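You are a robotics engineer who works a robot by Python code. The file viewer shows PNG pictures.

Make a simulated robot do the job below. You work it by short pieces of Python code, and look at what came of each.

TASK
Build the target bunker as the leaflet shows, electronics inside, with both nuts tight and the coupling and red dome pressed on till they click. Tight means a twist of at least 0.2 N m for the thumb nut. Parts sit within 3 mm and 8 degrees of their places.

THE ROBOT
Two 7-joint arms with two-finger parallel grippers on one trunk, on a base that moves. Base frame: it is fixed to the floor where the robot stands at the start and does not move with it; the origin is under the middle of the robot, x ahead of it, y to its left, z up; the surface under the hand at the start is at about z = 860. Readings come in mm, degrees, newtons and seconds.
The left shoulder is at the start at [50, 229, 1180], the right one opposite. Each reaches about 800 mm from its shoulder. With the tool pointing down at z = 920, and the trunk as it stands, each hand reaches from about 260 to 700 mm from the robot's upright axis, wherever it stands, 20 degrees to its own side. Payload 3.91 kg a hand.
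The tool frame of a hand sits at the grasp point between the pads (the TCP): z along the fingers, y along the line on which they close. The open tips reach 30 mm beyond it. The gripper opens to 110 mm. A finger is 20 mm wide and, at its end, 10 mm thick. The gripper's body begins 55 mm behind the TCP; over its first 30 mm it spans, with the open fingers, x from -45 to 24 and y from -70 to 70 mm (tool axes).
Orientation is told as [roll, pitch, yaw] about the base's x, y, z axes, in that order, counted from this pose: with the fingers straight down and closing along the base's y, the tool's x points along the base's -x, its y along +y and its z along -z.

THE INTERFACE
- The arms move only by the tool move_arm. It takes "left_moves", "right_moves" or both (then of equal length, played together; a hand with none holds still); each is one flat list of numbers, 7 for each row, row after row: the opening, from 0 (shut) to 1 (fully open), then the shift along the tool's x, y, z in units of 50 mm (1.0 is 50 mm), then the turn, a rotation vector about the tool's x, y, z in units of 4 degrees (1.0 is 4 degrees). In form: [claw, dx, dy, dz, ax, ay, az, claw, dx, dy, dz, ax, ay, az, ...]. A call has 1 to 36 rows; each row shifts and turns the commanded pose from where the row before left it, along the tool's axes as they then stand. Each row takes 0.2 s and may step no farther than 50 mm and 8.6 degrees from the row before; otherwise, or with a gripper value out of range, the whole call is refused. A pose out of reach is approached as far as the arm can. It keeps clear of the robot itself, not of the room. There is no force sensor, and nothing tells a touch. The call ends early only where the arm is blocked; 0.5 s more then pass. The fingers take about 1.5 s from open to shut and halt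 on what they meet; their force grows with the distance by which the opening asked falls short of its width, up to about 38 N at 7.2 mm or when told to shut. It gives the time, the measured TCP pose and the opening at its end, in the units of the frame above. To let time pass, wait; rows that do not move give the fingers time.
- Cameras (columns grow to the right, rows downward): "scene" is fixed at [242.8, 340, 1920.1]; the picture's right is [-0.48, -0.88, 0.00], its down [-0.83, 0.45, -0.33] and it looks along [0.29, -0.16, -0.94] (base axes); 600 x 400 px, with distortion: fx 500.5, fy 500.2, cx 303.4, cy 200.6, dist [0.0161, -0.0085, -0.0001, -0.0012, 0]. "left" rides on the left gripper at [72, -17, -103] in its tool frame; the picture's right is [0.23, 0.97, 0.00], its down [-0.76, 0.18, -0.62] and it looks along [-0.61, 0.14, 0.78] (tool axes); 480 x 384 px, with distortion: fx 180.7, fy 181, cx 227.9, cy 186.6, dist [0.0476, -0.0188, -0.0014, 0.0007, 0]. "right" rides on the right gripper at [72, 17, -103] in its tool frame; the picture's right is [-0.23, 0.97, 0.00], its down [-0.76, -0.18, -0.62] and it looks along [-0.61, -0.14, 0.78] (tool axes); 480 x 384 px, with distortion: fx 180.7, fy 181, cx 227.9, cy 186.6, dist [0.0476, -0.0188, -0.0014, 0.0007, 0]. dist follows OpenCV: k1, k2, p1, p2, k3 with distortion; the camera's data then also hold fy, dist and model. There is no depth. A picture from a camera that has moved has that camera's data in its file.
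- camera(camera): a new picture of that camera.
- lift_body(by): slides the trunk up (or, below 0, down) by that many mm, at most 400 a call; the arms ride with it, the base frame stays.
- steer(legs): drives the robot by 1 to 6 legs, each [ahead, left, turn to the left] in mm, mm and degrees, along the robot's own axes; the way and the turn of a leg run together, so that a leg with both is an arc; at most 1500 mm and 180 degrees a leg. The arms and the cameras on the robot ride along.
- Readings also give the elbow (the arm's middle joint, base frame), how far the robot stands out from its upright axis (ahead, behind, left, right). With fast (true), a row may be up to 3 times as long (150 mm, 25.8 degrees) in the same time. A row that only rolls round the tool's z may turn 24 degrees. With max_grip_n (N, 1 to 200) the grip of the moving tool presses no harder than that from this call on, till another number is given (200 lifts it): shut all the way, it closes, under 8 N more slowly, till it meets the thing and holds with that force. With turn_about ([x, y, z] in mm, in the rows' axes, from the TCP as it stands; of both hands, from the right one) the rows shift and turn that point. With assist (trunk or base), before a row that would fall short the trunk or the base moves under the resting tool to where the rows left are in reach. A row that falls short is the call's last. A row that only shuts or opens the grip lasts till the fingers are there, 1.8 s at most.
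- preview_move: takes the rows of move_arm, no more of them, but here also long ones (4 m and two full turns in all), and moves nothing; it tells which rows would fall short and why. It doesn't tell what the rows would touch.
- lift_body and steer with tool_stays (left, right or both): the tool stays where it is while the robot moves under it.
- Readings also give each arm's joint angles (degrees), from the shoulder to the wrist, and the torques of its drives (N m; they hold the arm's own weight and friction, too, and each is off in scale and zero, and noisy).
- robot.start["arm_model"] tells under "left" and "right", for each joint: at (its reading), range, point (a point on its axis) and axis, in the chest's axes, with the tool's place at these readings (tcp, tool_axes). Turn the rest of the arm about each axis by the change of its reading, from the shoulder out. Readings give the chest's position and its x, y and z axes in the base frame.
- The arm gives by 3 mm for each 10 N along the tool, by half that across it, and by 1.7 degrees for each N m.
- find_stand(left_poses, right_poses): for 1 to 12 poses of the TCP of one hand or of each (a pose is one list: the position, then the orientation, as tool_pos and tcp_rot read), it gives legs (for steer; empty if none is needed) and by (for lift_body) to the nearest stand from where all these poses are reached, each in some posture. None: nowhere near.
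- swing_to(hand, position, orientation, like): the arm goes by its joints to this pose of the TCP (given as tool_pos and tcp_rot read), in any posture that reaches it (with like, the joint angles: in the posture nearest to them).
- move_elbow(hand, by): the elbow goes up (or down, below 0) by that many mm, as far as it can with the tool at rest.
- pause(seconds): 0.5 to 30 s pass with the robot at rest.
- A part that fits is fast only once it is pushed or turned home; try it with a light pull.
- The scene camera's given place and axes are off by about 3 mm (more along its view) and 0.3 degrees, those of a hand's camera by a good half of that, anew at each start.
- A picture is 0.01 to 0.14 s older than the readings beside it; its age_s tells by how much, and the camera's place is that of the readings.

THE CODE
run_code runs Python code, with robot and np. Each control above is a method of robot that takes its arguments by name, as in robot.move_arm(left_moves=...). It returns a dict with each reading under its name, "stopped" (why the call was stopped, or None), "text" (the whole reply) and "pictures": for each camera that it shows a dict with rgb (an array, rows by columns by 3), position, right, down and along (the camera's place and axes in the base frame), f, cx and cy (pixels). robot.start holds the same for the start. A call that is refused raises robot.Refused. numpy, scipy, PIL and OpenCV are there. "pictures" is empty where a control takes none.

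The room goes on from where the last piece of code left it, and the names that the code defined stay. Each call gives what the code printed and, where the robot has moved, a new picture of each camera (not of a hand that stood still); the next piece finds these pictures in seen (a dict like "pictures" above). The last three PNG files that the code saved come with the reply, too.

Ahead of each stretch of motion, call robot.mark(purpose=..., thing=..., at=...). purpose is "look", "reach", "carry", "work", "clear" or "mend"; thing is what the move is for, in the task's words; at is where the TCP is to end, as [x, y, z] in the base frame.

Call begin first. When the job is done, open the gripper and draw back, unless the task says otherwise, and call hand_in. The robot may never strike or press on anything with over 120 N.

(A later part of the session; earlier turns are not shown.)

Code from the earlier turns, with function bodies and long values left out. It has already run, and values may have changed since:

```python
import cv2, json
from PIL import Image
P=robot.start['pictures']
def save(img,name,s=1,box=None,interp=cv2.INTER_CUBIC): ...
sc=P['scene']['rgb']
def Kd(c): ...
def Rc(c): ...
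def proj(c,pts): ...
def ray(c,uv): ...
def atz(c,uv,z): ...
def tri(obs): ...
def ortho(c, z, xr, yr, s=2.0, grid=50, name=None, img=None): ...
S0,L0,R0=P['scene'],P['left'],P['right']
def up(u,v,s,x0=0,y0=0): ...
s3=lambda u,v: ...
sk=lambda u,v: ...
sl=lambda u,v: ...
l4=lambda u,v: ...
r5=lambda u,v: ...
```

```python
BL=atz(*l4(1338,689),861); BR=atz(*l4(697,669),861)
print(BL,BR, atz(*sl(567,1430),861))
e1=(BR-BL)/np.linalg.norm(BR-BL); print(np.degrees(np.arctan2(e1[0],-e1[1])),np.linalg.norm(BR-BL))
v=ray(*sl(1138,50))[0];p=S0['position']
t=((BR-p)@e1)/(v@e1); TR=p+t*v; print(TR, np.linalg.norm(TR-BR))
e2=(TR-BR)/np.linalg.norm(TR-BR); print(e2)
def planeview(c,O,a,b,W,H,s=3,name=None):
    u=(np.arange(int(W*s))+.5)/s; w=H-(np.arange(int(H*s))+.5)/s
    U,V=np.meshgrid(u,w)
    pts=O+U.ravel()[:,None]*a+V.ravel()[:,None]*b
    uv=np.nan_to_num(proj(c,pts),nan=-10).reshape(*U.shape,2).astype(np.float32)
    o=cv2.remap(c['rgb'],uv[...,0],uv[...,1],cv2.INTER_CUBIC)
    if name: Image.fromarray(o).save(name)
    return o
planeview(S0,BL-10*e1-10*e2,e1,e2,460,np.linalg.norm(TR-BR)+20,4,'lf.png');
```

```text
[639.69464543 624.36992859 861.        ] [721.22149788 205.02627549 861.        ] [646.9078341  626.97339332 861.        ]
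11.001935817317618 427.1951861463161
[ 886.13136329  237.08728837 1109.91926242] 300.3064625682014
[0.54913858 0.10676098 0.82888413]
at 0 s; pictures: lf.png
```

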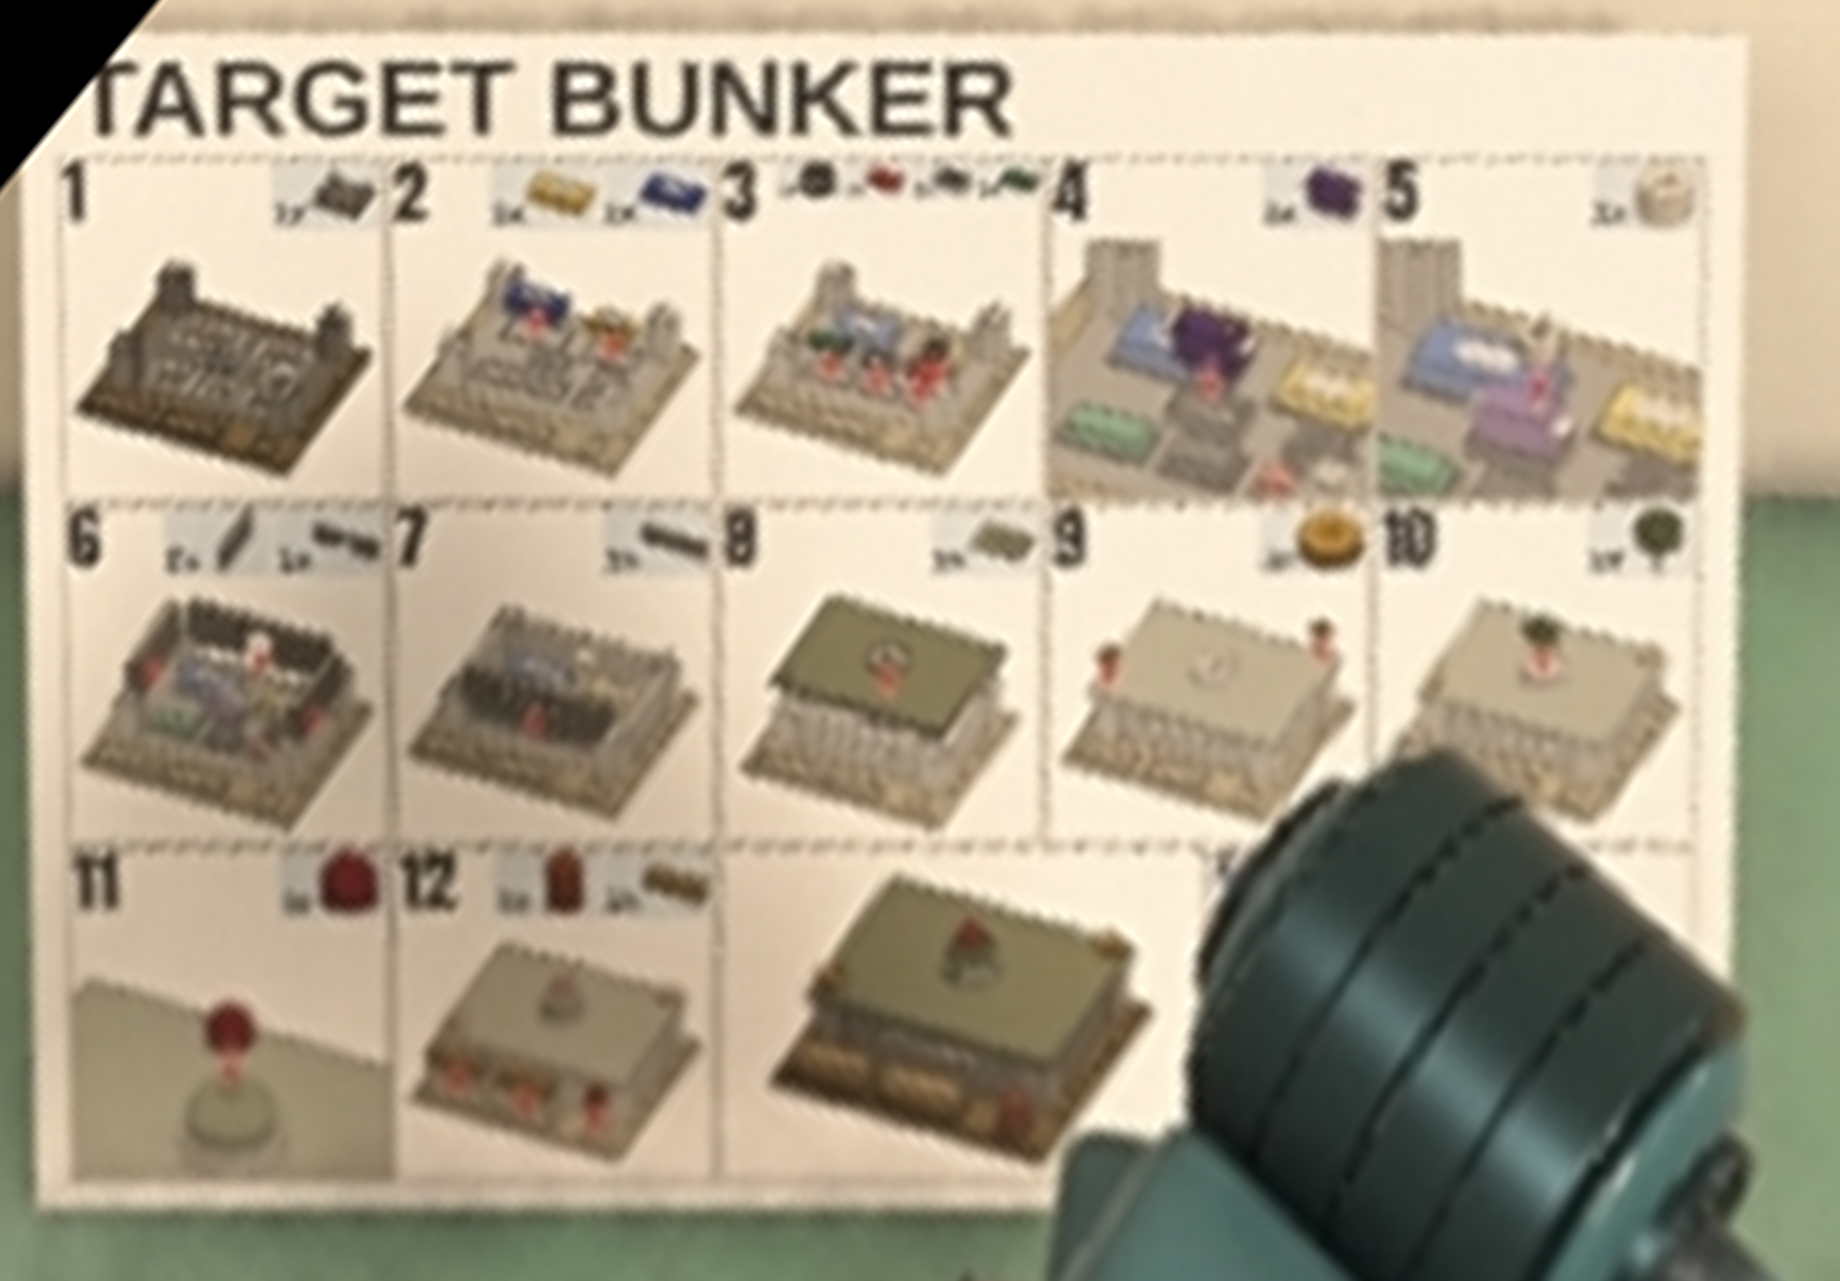

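```python
g=(255*(sc/255.)**0.55).astype(np.uint8)
save(g,'a.png',5,(240,200,600,400))
g=(255*(R0['rgb']/255.)**0.6).astype(np.uint8)
save(g,'b.png',4,(0,0,480,260))
for uv in [(1085,1100),(1160,1042),(1330,935),(1420,900),(1290,1045)]:
    print(uv,[atz(*s3(*uv),z).round() for z in (50,200,300,400)])
print(atz(*r5(45,708),860),atz(*r5(1430,0),860),atz(*r5(197,668),862))
print(tri([r5(45,708),s3(1480,340)]))
import os; print(os.listdir('.'))
```

```text
(1085, 1100) [array([168., 146.,  50.]), array([174., 162., 200.]), array([178., 172., 300.]), array([182., 183., 400.])]
(1160, 1042) [array([182.,  34.,  50.]), array([186.,  59., 200.]), array([190.,  75., 300.]), array([193.,  91., 400.])]
(1330, 935) [array([ 188., -215.,   50.]), array([ 193., -170.,  200.]), array([ 196., -141.,  300.]), array([ 199., -111.,  400.])]
(1420, 900) [array([ 170., -336.,   50.]), array([ 176., -282.,  200.]), array([ 180., -245.,  300.]), array([ 184., -209.,  400.])]
(1290, 1045) [array([ 104., -100.,   50.]), array([115., -65., 200.]), array([123., -41., 300.]), array([130., -18., 400.])]
[ 426.27220729 -355.67263038  860.        ] [337.35542449 111.54301749 860.        ] [ 423.80864543 -288.77722588  862.        ]
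(array([ 430.20284858, -215.3930652 , 1047.66780573]), [56.58, 56.58])
['now.json', '.link', 'r.png', 'leaf.png', '.new', 'a.png', '.mark', 'scene.png', '.shown', 'l.png', 'printed.txt', 'lf.png', 'pics', 'kit.png', 'o.png', 'b.png']
at 0 s; pictures: a.png, b.png
```

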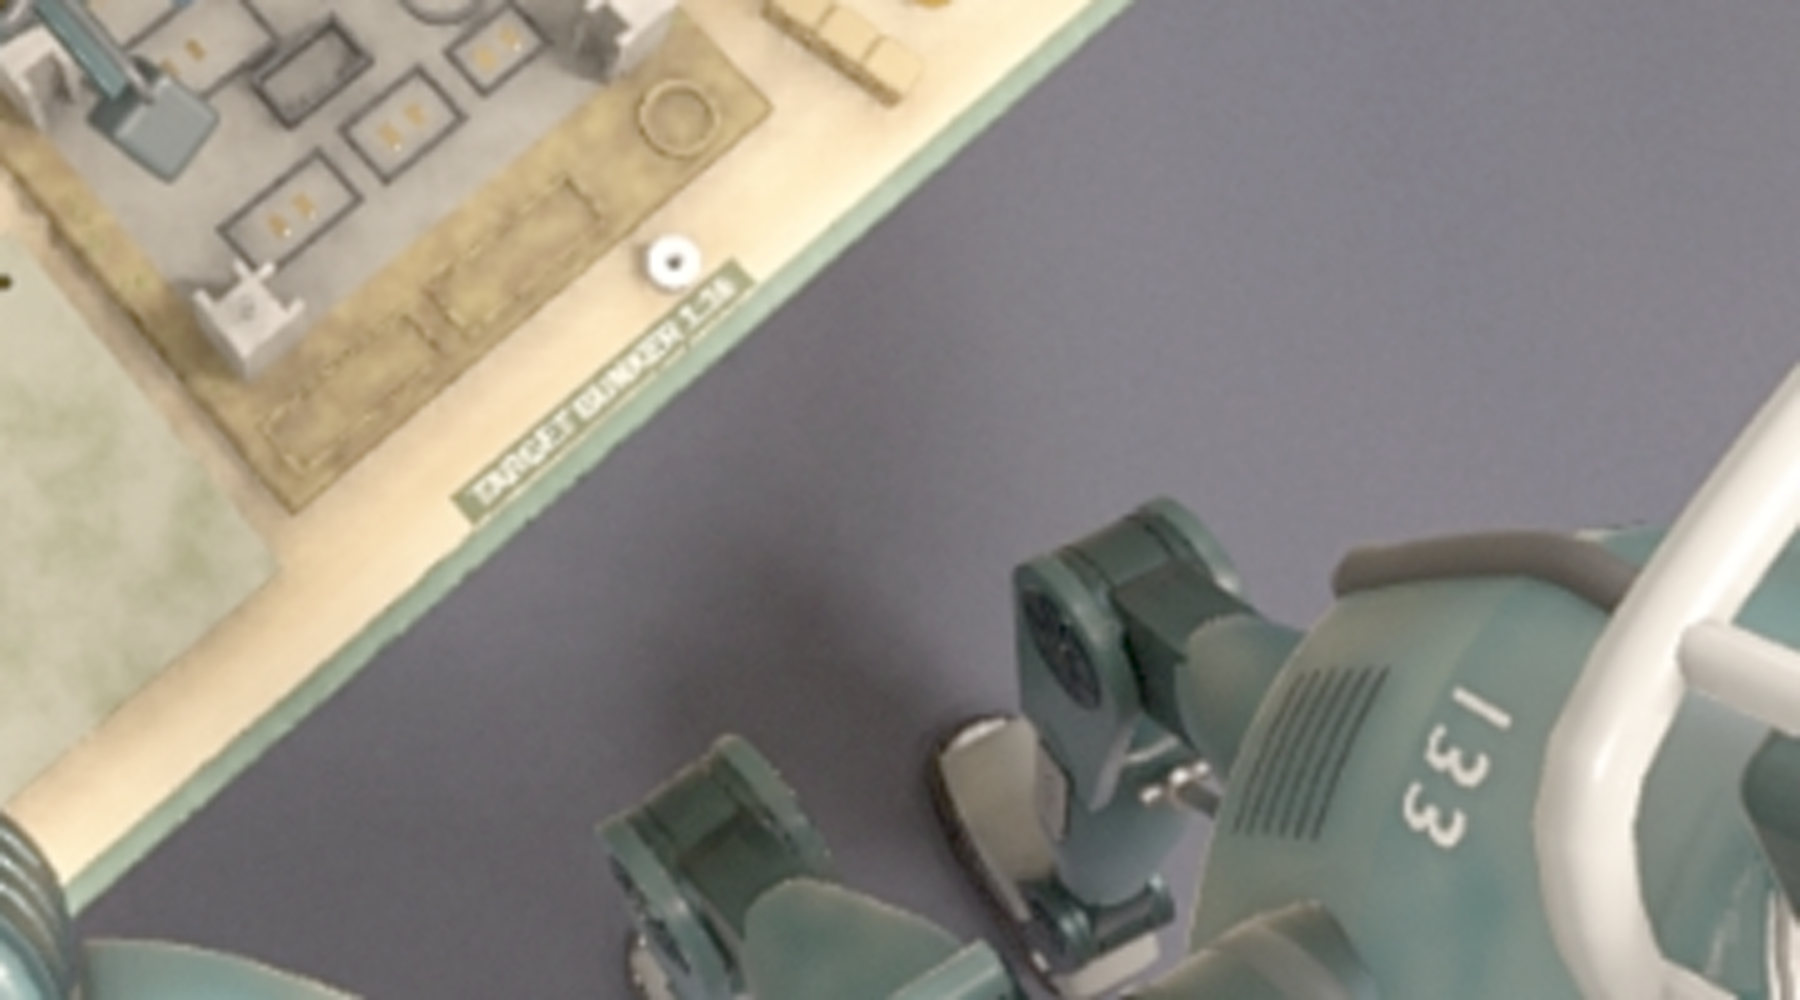

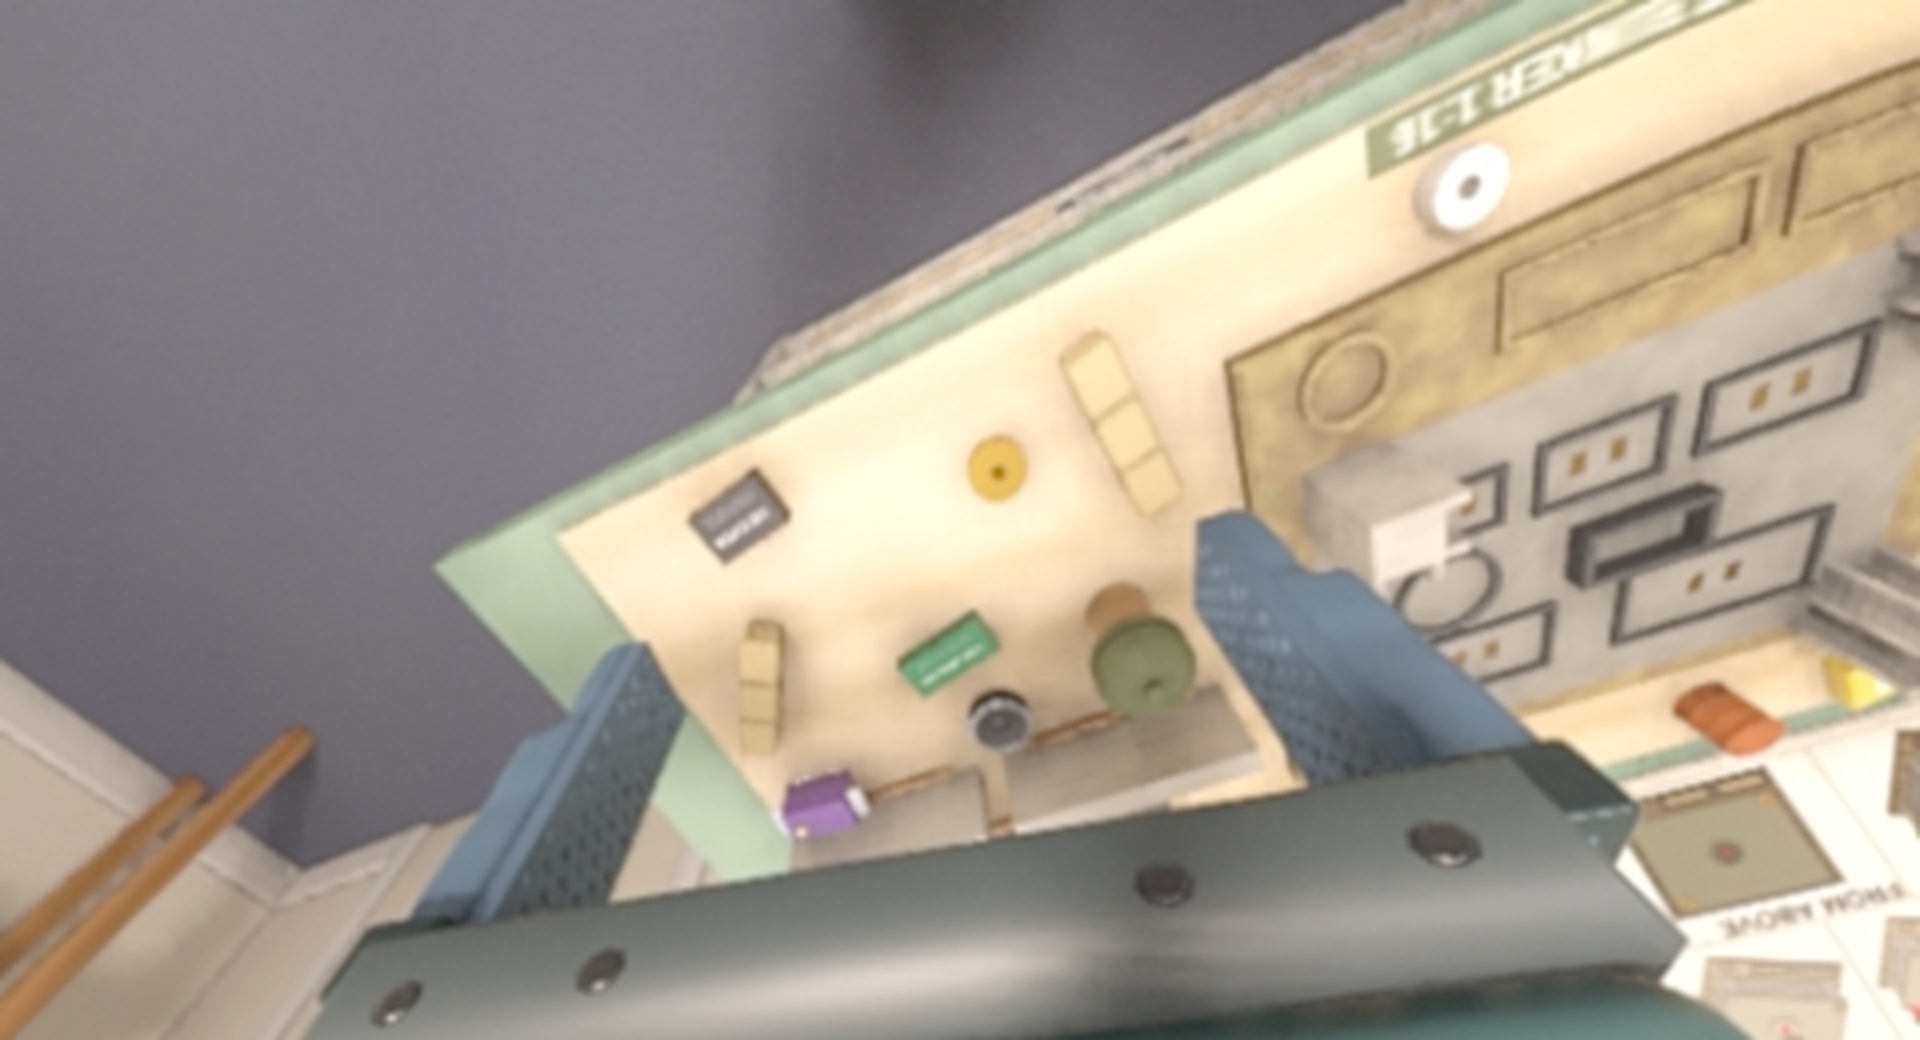

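```python
from scipy.spatial.transform import Rotation as Rot, Slerp
from scipy.optimize import least_squares
AM=robot.start['arm_model']
RD=np.diag([-1.,1,-1])
def Rz(a): return Rot.from_euler('z',a,degrees=True).as_matrix()
def rpy2R(r): return Rot.from_euler('xyz',r,degrees=True).as_matrix()@RD
def R2rpy(R): return Rot.from_matrix(R@RD).as_euler('xyz',degrees=True)
def fk(h,q,full=False):
    m=AM[h];R=np.eye(3);t=np.zeros(3);pts=[]
    for i in range(7):
        a=np.array(m['axis'][i]);a=a/np.linalg.norm(a);p=np.array(m['point'][i])
        pts.append(R@p+t)
        Ri=Rot.from_rotvec(a*np.radians(q[i]-m['at'][i])).as_matrix()
        t=t+R@(p-Ri@p);R=R@Ri
    P_=R@np.array(m['tcp'])+t;Rt=R@np.array(m['tool_axes']).T
    return (P_,Rt,pts) if full else (P_,Rt)
def ik(h,p,R,chest,head,q0=None,w=0.02):
    pc=Rz(-head)@(np.array(p)-chest);Rr=Rz(-head)@R
    m=AM[h];rg=np.array(m['range']);q0=np.clip(np.array(m['at'] if q0 is None else q0,float),rg[:,0]+.1,rg[:,1]-.1)
    def f(q):
        a,b=fk(h,q);return np.r_[a-pc,Rot.from_matrix(b@Rr.T).as_rotvec()*200,w*(q-q0)*np.array([1,1,1,1,1,1,0.1])]
    s=least_squares(f,q0,bounds=(rg[:,0],rg[:,1]))
    return s.x,np.linalg.norm(s.fun[:6])
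PSI=11.0
def B(u,v,z): return Rz(PSI)@np.array([u,v,z],float)
def toB(p): return np.array(p,float)@Rz(PSI)
print('yellow',toB(atz(*l4(938,613),875)),'black',toB(atz(*r5(425,647),872)),'roofboss',toB(atz(*l4(1272,178),900)))
print('table edge',toB(atz(*r5(45,708),856)),toB(atz(*r5(1430,0),856)))
T=[('left',643,370,895),('left',705,398,895),('left',607,111,905),('left',485,349,915),('left',555,72,1060),('left',690,215,895),('left',440,-30,920),('left',470,172,1000),
   ('right',711,-245,945),('right',711,-245,1050),('right',704,-111,895),('right',555,172,950),('right',555,172,1050),('right',393,14,895),('right',410,-290,895),('right',635,72,1050),('right',635,-28,1000),('right',425,150,910)]
for (u0,v0) in [(70,40),(90,40),(90,60)]:
    print(u0,v0)
    for h,u,v,z in T:
        q,e=ik(h,B(u,v,z),rpy2R([0,0,PSI]),B(u0,v0,1180),PSI)
        print('  ',h,u,v,z,q.round(),round(e,1))
```

```text
yellow [692.07040994 219.55465826 875.        ] black [ 385.9555521  -277.43013662  872.        ] roofboss [485.2690255  337.70341678 900.        ]
table edge [ 351.12555845 -433.76120762  856.        ] [353.01361438  47.50512064 856.        ]
70 40
   left 643 370 895 [  79.   42.  -89.   63.  -94.   81. -158.] 0.0
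   left 705 398 895 [  82.   29.  -93.   36.  -90.   78. -172.] 11.5
   left 607 111 905 [  81.   17.  -91.   71.  -97.   84. -126.] 0.0
   left 485 349 915 [  81.   66.  -94.  110.  -97.   80. -135.] 0.0
   left 555 72 1060 [  95.   17.  -84.   83.  -86.   98. -113.] 0.0
   left 690 215 895 [  80.   16.  -90.   44.  -95.   82. -152.] 0.0
   left 440 -30 920 [  81.    4.  -93.   94. -100.   87.  -89.] 0.0
   left 470 172 1000 [  88.   40.  -86.  115.  -90.   93. -106.] 0.0
   right 711 -245 945 [  89.   22. -102.   34.  -80.   82. -168.] 0.0
   right 711 -245 1050 [  99.   21. -101.   33.  -79.   93. -169.] 0.0
   right 704 -111 895 [  84.    8. -103.   33.  -81.   78. -156.] 0.0
   right 555 172 950 [  91.  -15. -102.   52.  -81.   81. -114.] 0.0
   right 555 172 1050 [ 101.  -15.  -97.   51.  -75.   90. -115.] 0.0
   right 393 14 895 [  89.   19. -107.  117. -100.   75.  -81.] 0.0
   right 410 -290 895 [  91.   78. -111.  124. -101.   73. -132.] 0.0
   right 635 72 1050 [ 100.   -5.  -98.   44.  -77.   91. -131.] 0.0
   right 635 -28 1000 [  97.   13. -101.   64.  -80.   85. -131.] 0.0
   right 425 150 910 [  90.   -5. -104.   89.  -90.   76.  -86.] 0.0
90 40
   left 643 370 895 [  79.   46.  -90.   70.  -95.   80. -155.] 0.0
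   left 705 398 895 [  81.   32.  -91.   40.  -90.   80. -172.] 0.6
   left 607 111 905 [  80.   20.  -91.   78.  -98.   84. -122.] 0.0
   left 485 349 915 [  82.   69.  -95.  115.  -98.   80. -133.] 0.0
   left 555 72 1060 [  95.   18.  -83.   89.  -86.   98. -109.] 0.0
   left 690 215 895 [  80.   21.  -90.   54.  -96.   82. -146.] 0.0
   left 440 -30 920 [  80.    4.  -93.   98. -100.   87.  -85.] 0.0
   left 470 172 1000 [  88.   42.  -86.  119.  -90.   93. -103.] 0.0
   right 711 -245 945 [  91.   28. -103.   47.  -81.   81. -162.] 0.0
   right 711 -245 1050 [ 100.   28. -101.   46.  -79.   92. -162.] 0.0
   right 704 -111 895 [  86.   14. -104.   46.  -83.   77. -149.] 0.0
   right 555 172 950 [  92.  -13. -102.   59.  -82.   81. -109.] 0.0
   right 555 172 1050 [ 102.  -13.  -96.   58.  -75.   89. -110.] 0.0
   right 393 14 895 [  88.   19. -108.  120. -101.   75.  -77.] 0.0
   right 410 -290 895 [  91.   81. -112.  128. -103.   74. -131.] 0.0
   right 635 72 1050 [ 101.   -2.  -98.   53.  -76.   90. -126.] 0.0
   right 635 -28 1000 [  97.   16. -100.   71.  -80.   85. -127.] 0.0
   right 425 150 910 [  90.   -5. -104.   93.  -91.   76.  -82.] 0.0
90 60
   left 643 370 895 [  79.   44.  -90.   72.  -95.   81. -152.] 0.0
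   left 705 398 895 [  80.   32.  -89.   42.  -93.   81. -169.] 0.0
   left 607 111 905 [  80.   16.  -91.   75.  -98.   84. -121.] 0.0
   left 485 349 915 [  81.   66.  -94.  116.  -99.   81. -130.] 0.0
   left 555 72 1060 [  95.   15.  -84.   86.  -86.   98. -108.] 0.0
   left 690 215 895 [  80.   19.  -90.   53.  -96.   82. -145.] 0.0
   left 440 -30 920 [  81.    0.  -94.   94. -100.   87.  -85.] 0.0
   left 470 172 1000 [  88.   38.  -86.  118.  -90.   93. -100.] 0.0
   right 711 -245 945 [  90.   29. -103.   46.  -81.   81. -165.] 0.0
   right 711 -245 1050 [ 100.   29. -102.   45.  -79.   92. -165.] 0.0
   right 704 -111 895 [  86.   17. -104.   47.  -83.   76. -150.] 0.0
   right 555 172 950 [  92.   -9. -102.   64.  -83.   80. -108.] 0.0
   right 555 172 1050 [ 102.   -8.  -96.   63.  -76.   89. -109.] 0.0
   right 393 14 895 [  88.   23. -108.  123. -102.   75.  -78.] 0.0
   right 410 -290 895 [  91.   84. -112.  126. -102.   74. -136.] 0.0
   right 635 72 1050 [ 101.    2.  -98.   58.  -77.   90. -125.] 0.0
   right 635 -28 1000 [  98.   19. -101.   73.  -81.   84. -128.] 0.0
   right 425 150 910 [  90.   -2. -104.   97.  -92.   76.  -81.] 0.0
at 0 s; pictures: none, as the robot has not moved
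```

```python
LOG=[]   # all pictures with the readings that go with them
def keep(r,tag):
    global last
    last=r
    for c,pic in r.get('pictures',{}).items():
        d=dict(pic); d['tag']=tag; d['cam']=c
        if c!='scene':
            d['tp']=np.array(r[c+'_tool_pos']); d['tr']=np.array(r[c+'_tcp_rot']); d['gw']=r[c+'_grip_width']
        LOG.append(d)
keep(robot.start,'start')
robot.mark(purpose='reach',thing='blue module',at=B(598,356,1164).round().tolist())
r=robot.steer(legs=[[82,66,11.2]])
print(r['text']); print(r['pictures'].keys())
keep(r,'stand')
```

```text
time: 1.6
left_tool_pos: [518.4, 468.8, 1164.4]
left_tcp_rot: [0.0, 0.0, 11.0]
left_grip_width: 109.9
left_joint angles: [105.2, 46.8, -81.1, 78.9, -83.1, 111.5, -145.8]
left_joint torques: [13.37, -2.27, 6.03, -0.22, 0.08, 0.04, 0.01]
left_elbow: [251.3, 559.8, 1241.8]
right_tool_pos: [490.5, 42.5, 1092.9]
right_tcp_rot: [0.0, -0.1, 11.1]
right_grip_width: 110.0
right_joint angles: [109.2, 35.6, -93.5, 109.5, -72.7, 92.1, -106.2]
right_joint torques: [11.23, -1.31, 5.75, -2.33, 0.02, 0.01, 0.04]
right_elbow: [441.7, -253.3, 1264.7]
trunk travel left (down, up): [-400.0, 103.0]
robot x, y, heading: [76.4, 76.5, 11.1]
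stands out: [557.0, 295.0, 507.0, 452.0]
chest position: [74.5, 75.2, 1180.4]
chest axes: [[0.9816, 0.1911, -0.0005], [-0.1911, 0.9816, -0.0006], [0.0004, 0.0006, 1.0]]
dict_keys([])
at 2 s; pictures: scene, right, left
```

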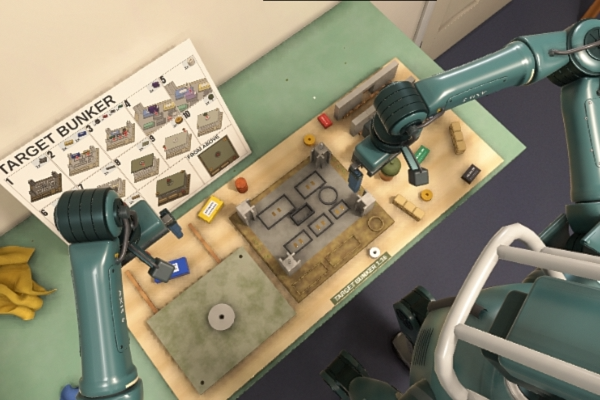

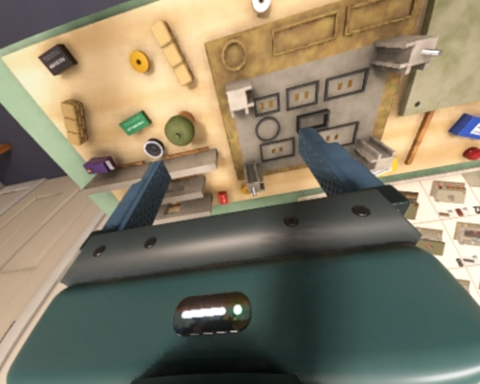

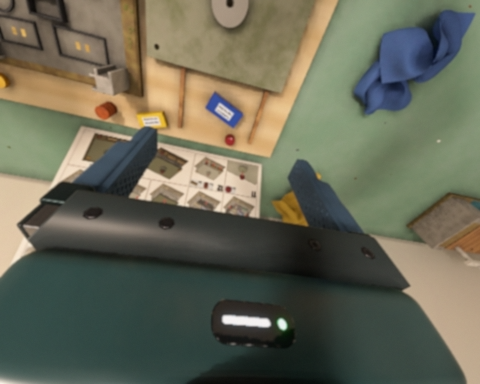

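```python
r=dict(r); r['pictures']=seen; keep(r,'stand')
S1,L1,R1=seen['scene'],seen['left'],seen['right']
for c in (L1,R1): print({k:v for k,v in c.items() if k!='rgb'})
save(S1['rgb'],'a.png',6,(110,130,410,400))
save(L1['rgb'],'b.png',6,(0,0,320,200))
save(R1['rgb'],'c.png',4,(0,0,480,240))
```

```text
{'position': array([ 448.5,  438.5, 1269. ]), 'right': array([-0.4093,  0.9124, -0.0019]), 'down': array([0.7135, 0.3214, 0.6225]), 'along': array([ 0.5686,  0.2535, -0.7826]), 'f': 180.7, 'cx': 227.9, 'cy': 186.6, 'fy': 181.0, 'dist': array([ 0.0476, -0.0188, -0.0014,  0.0007,  0.    ]), 'model': 'radial', 'age_s': 0.026}
{'position': array([ 415.7,   45.5, 1197.2]), 'right': array([ 0.0366,  0.9993, -0.0013]), 'down': array([ 0.7826, -0.0279,  0.6218]), 'along': array([ 0.6214, -0.0238, -0.7831]), 'f': 180.7, 'cx': 227.9, 'cy': 186.6, 'fy': 181.0, 'dist': array([ 0.0476, -0.0188, -0.0014,  0.0007,  0.    ]), 'model': 'radial', 'age_s': 0.027}
at 2 s; pictures: a.png, b.png, c.png
```

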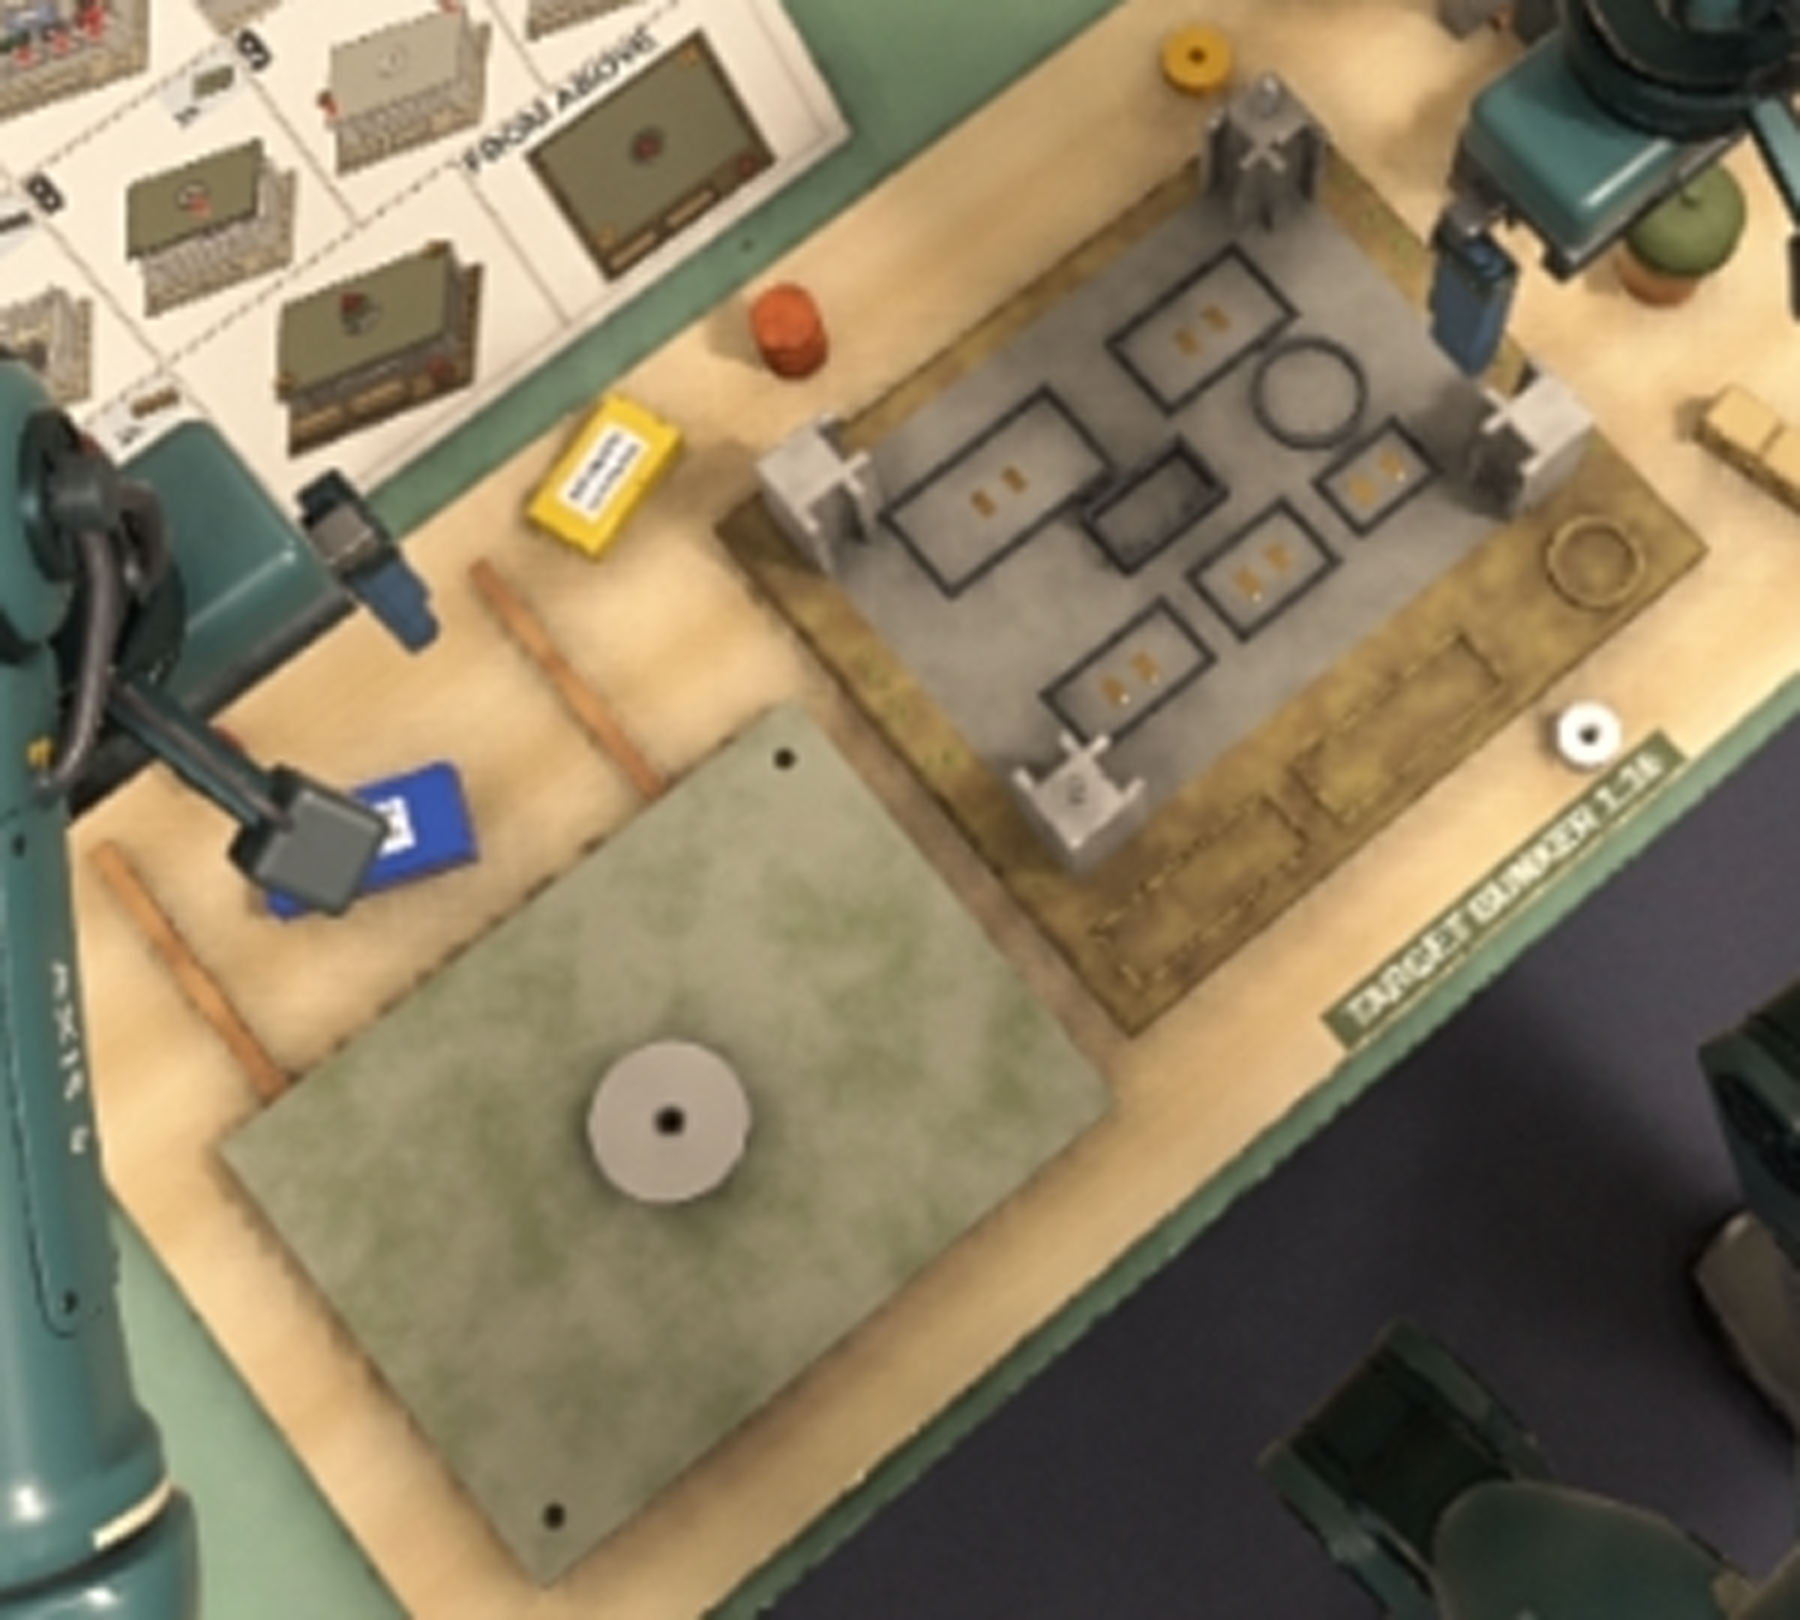

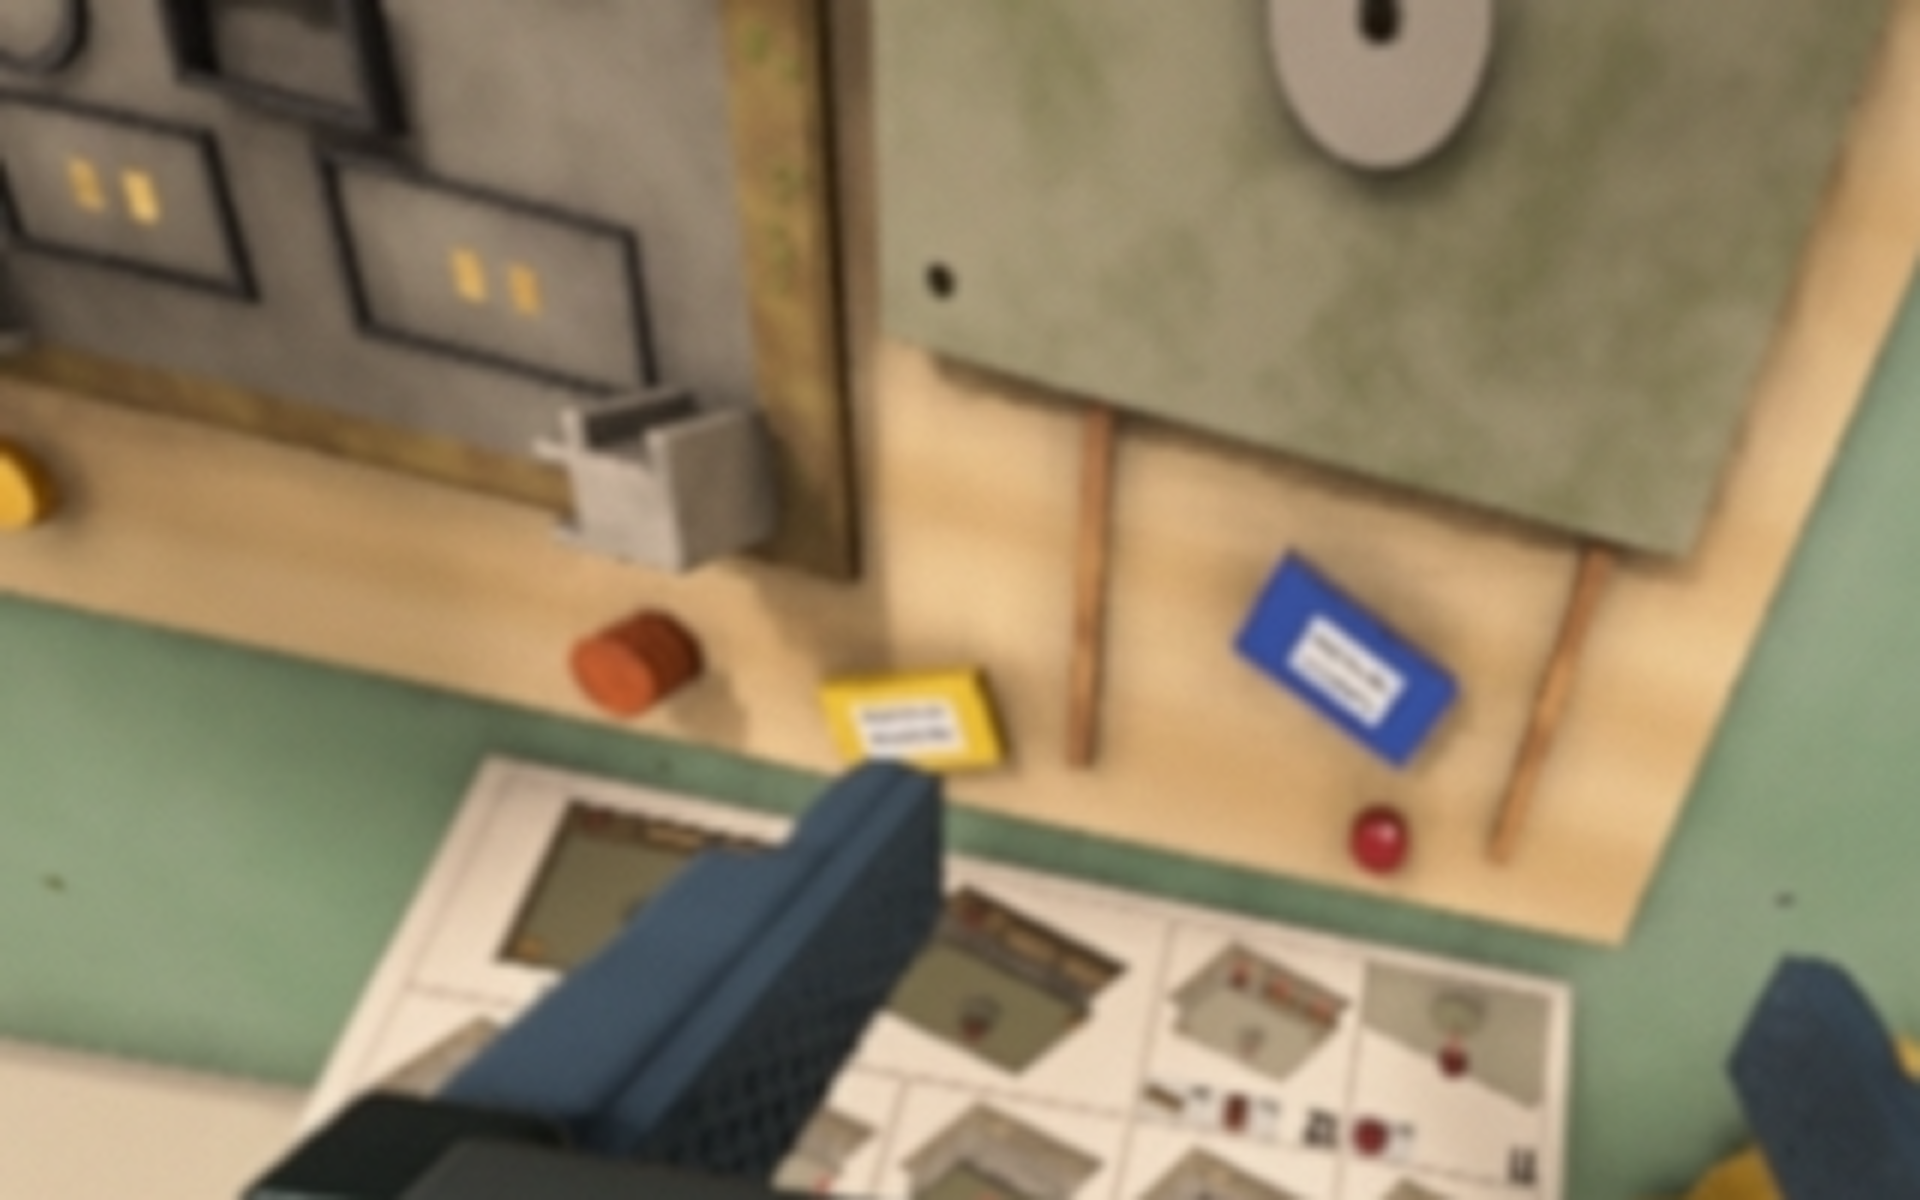

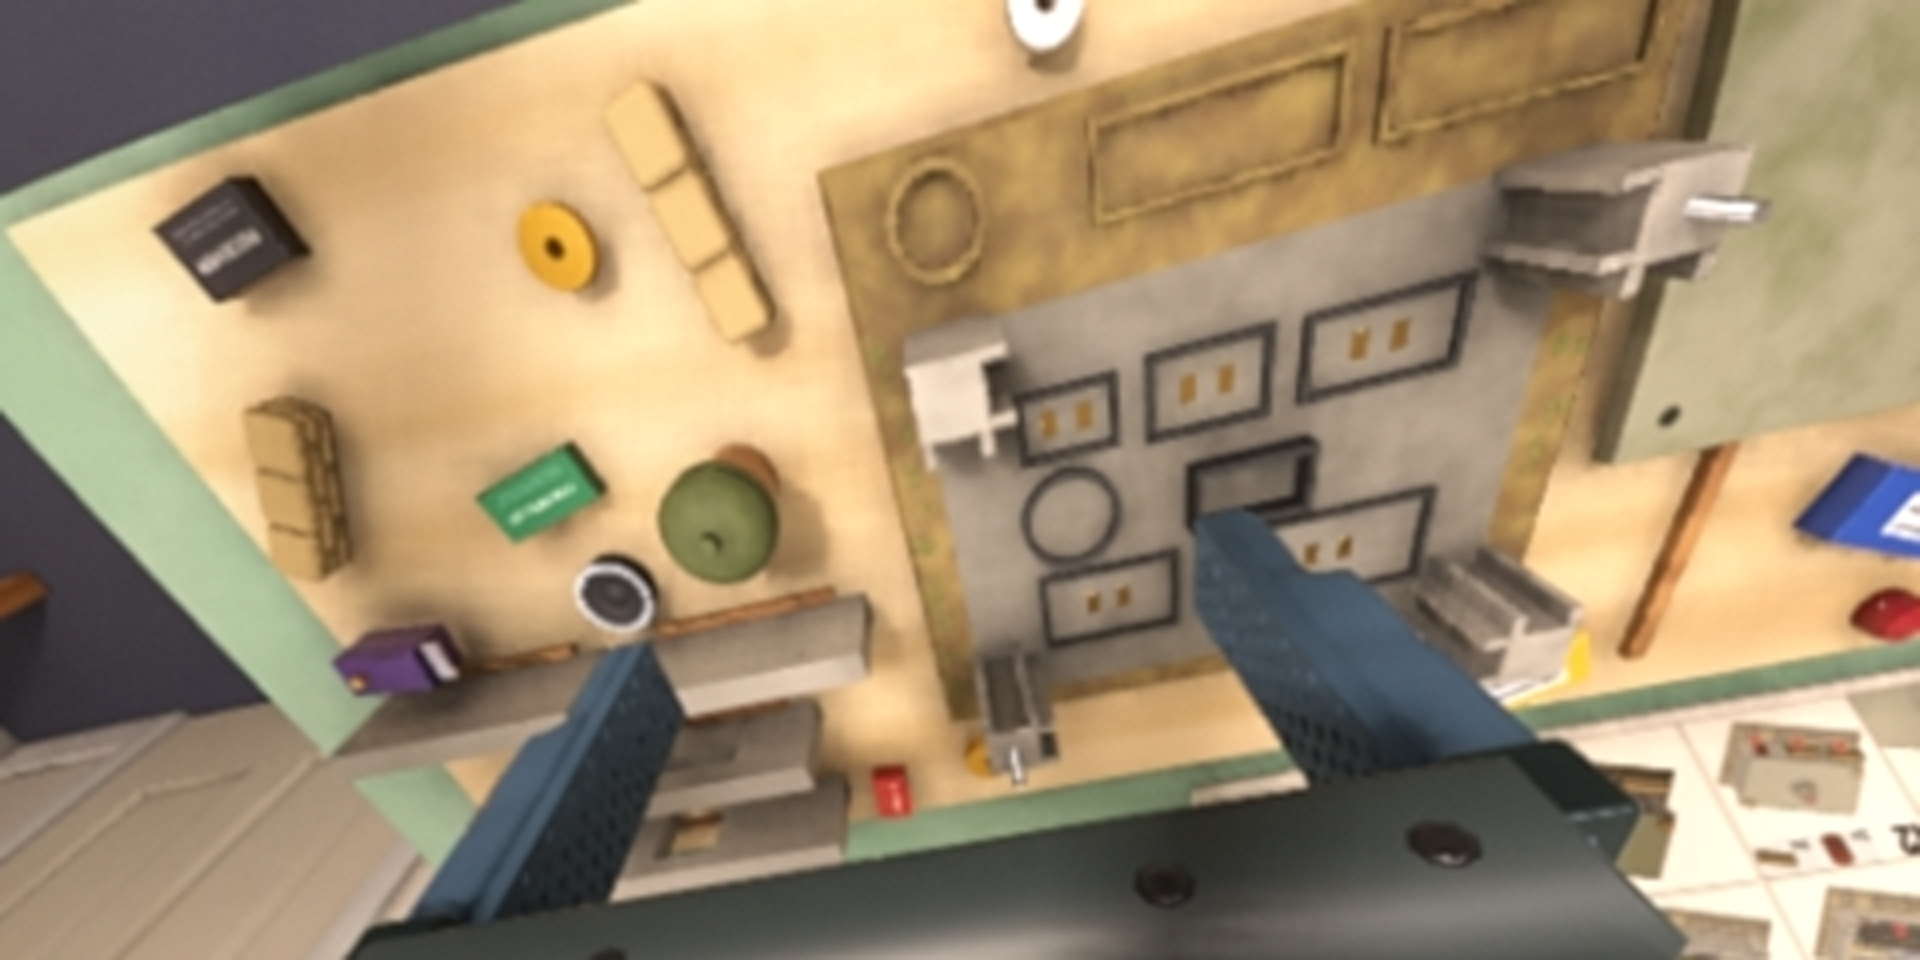

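```python
RB=Rz(PSI)
def camB(c):
    d=dict(c)
    for k in ('position','right','down','along'): d[k]=np.array(c[k],float)@RB
    return d
def tile(ims,nc=None):
    nc=nc or len(ims); H=max(i.shape[0] for i in ims);W=max(i.shape[1] for i in ims)
    rows=(len(ims)+nc-1)//nc; o=np.zeros((rows*(H+4),nc*(W+4),3),np.uint8)
    for k,i in enumerate(ims):
        o[(k//nc)*(H+4):(k//nc)*(H+4)+i.shape[0],(k%nc)*(W+4):(k%nc)*(W+4)+i.shape[1]]=i
    return o
def put(img,name): Image.fromarray(img).save(name)
for i,d in enumerate(LOG): print(i,d['cam'],d['tag'])
ims=[ortho(camB(c),872,(400,690),(-80,225),3,20) for c in (S1,L0,R0,R1)]
put(tile(ims,2),'a.png')
```

```text
0 scene start
1 right start
2 left start
3 scene stand
4 right stand
5 left stand
at 2 s; pictures: a.png
```

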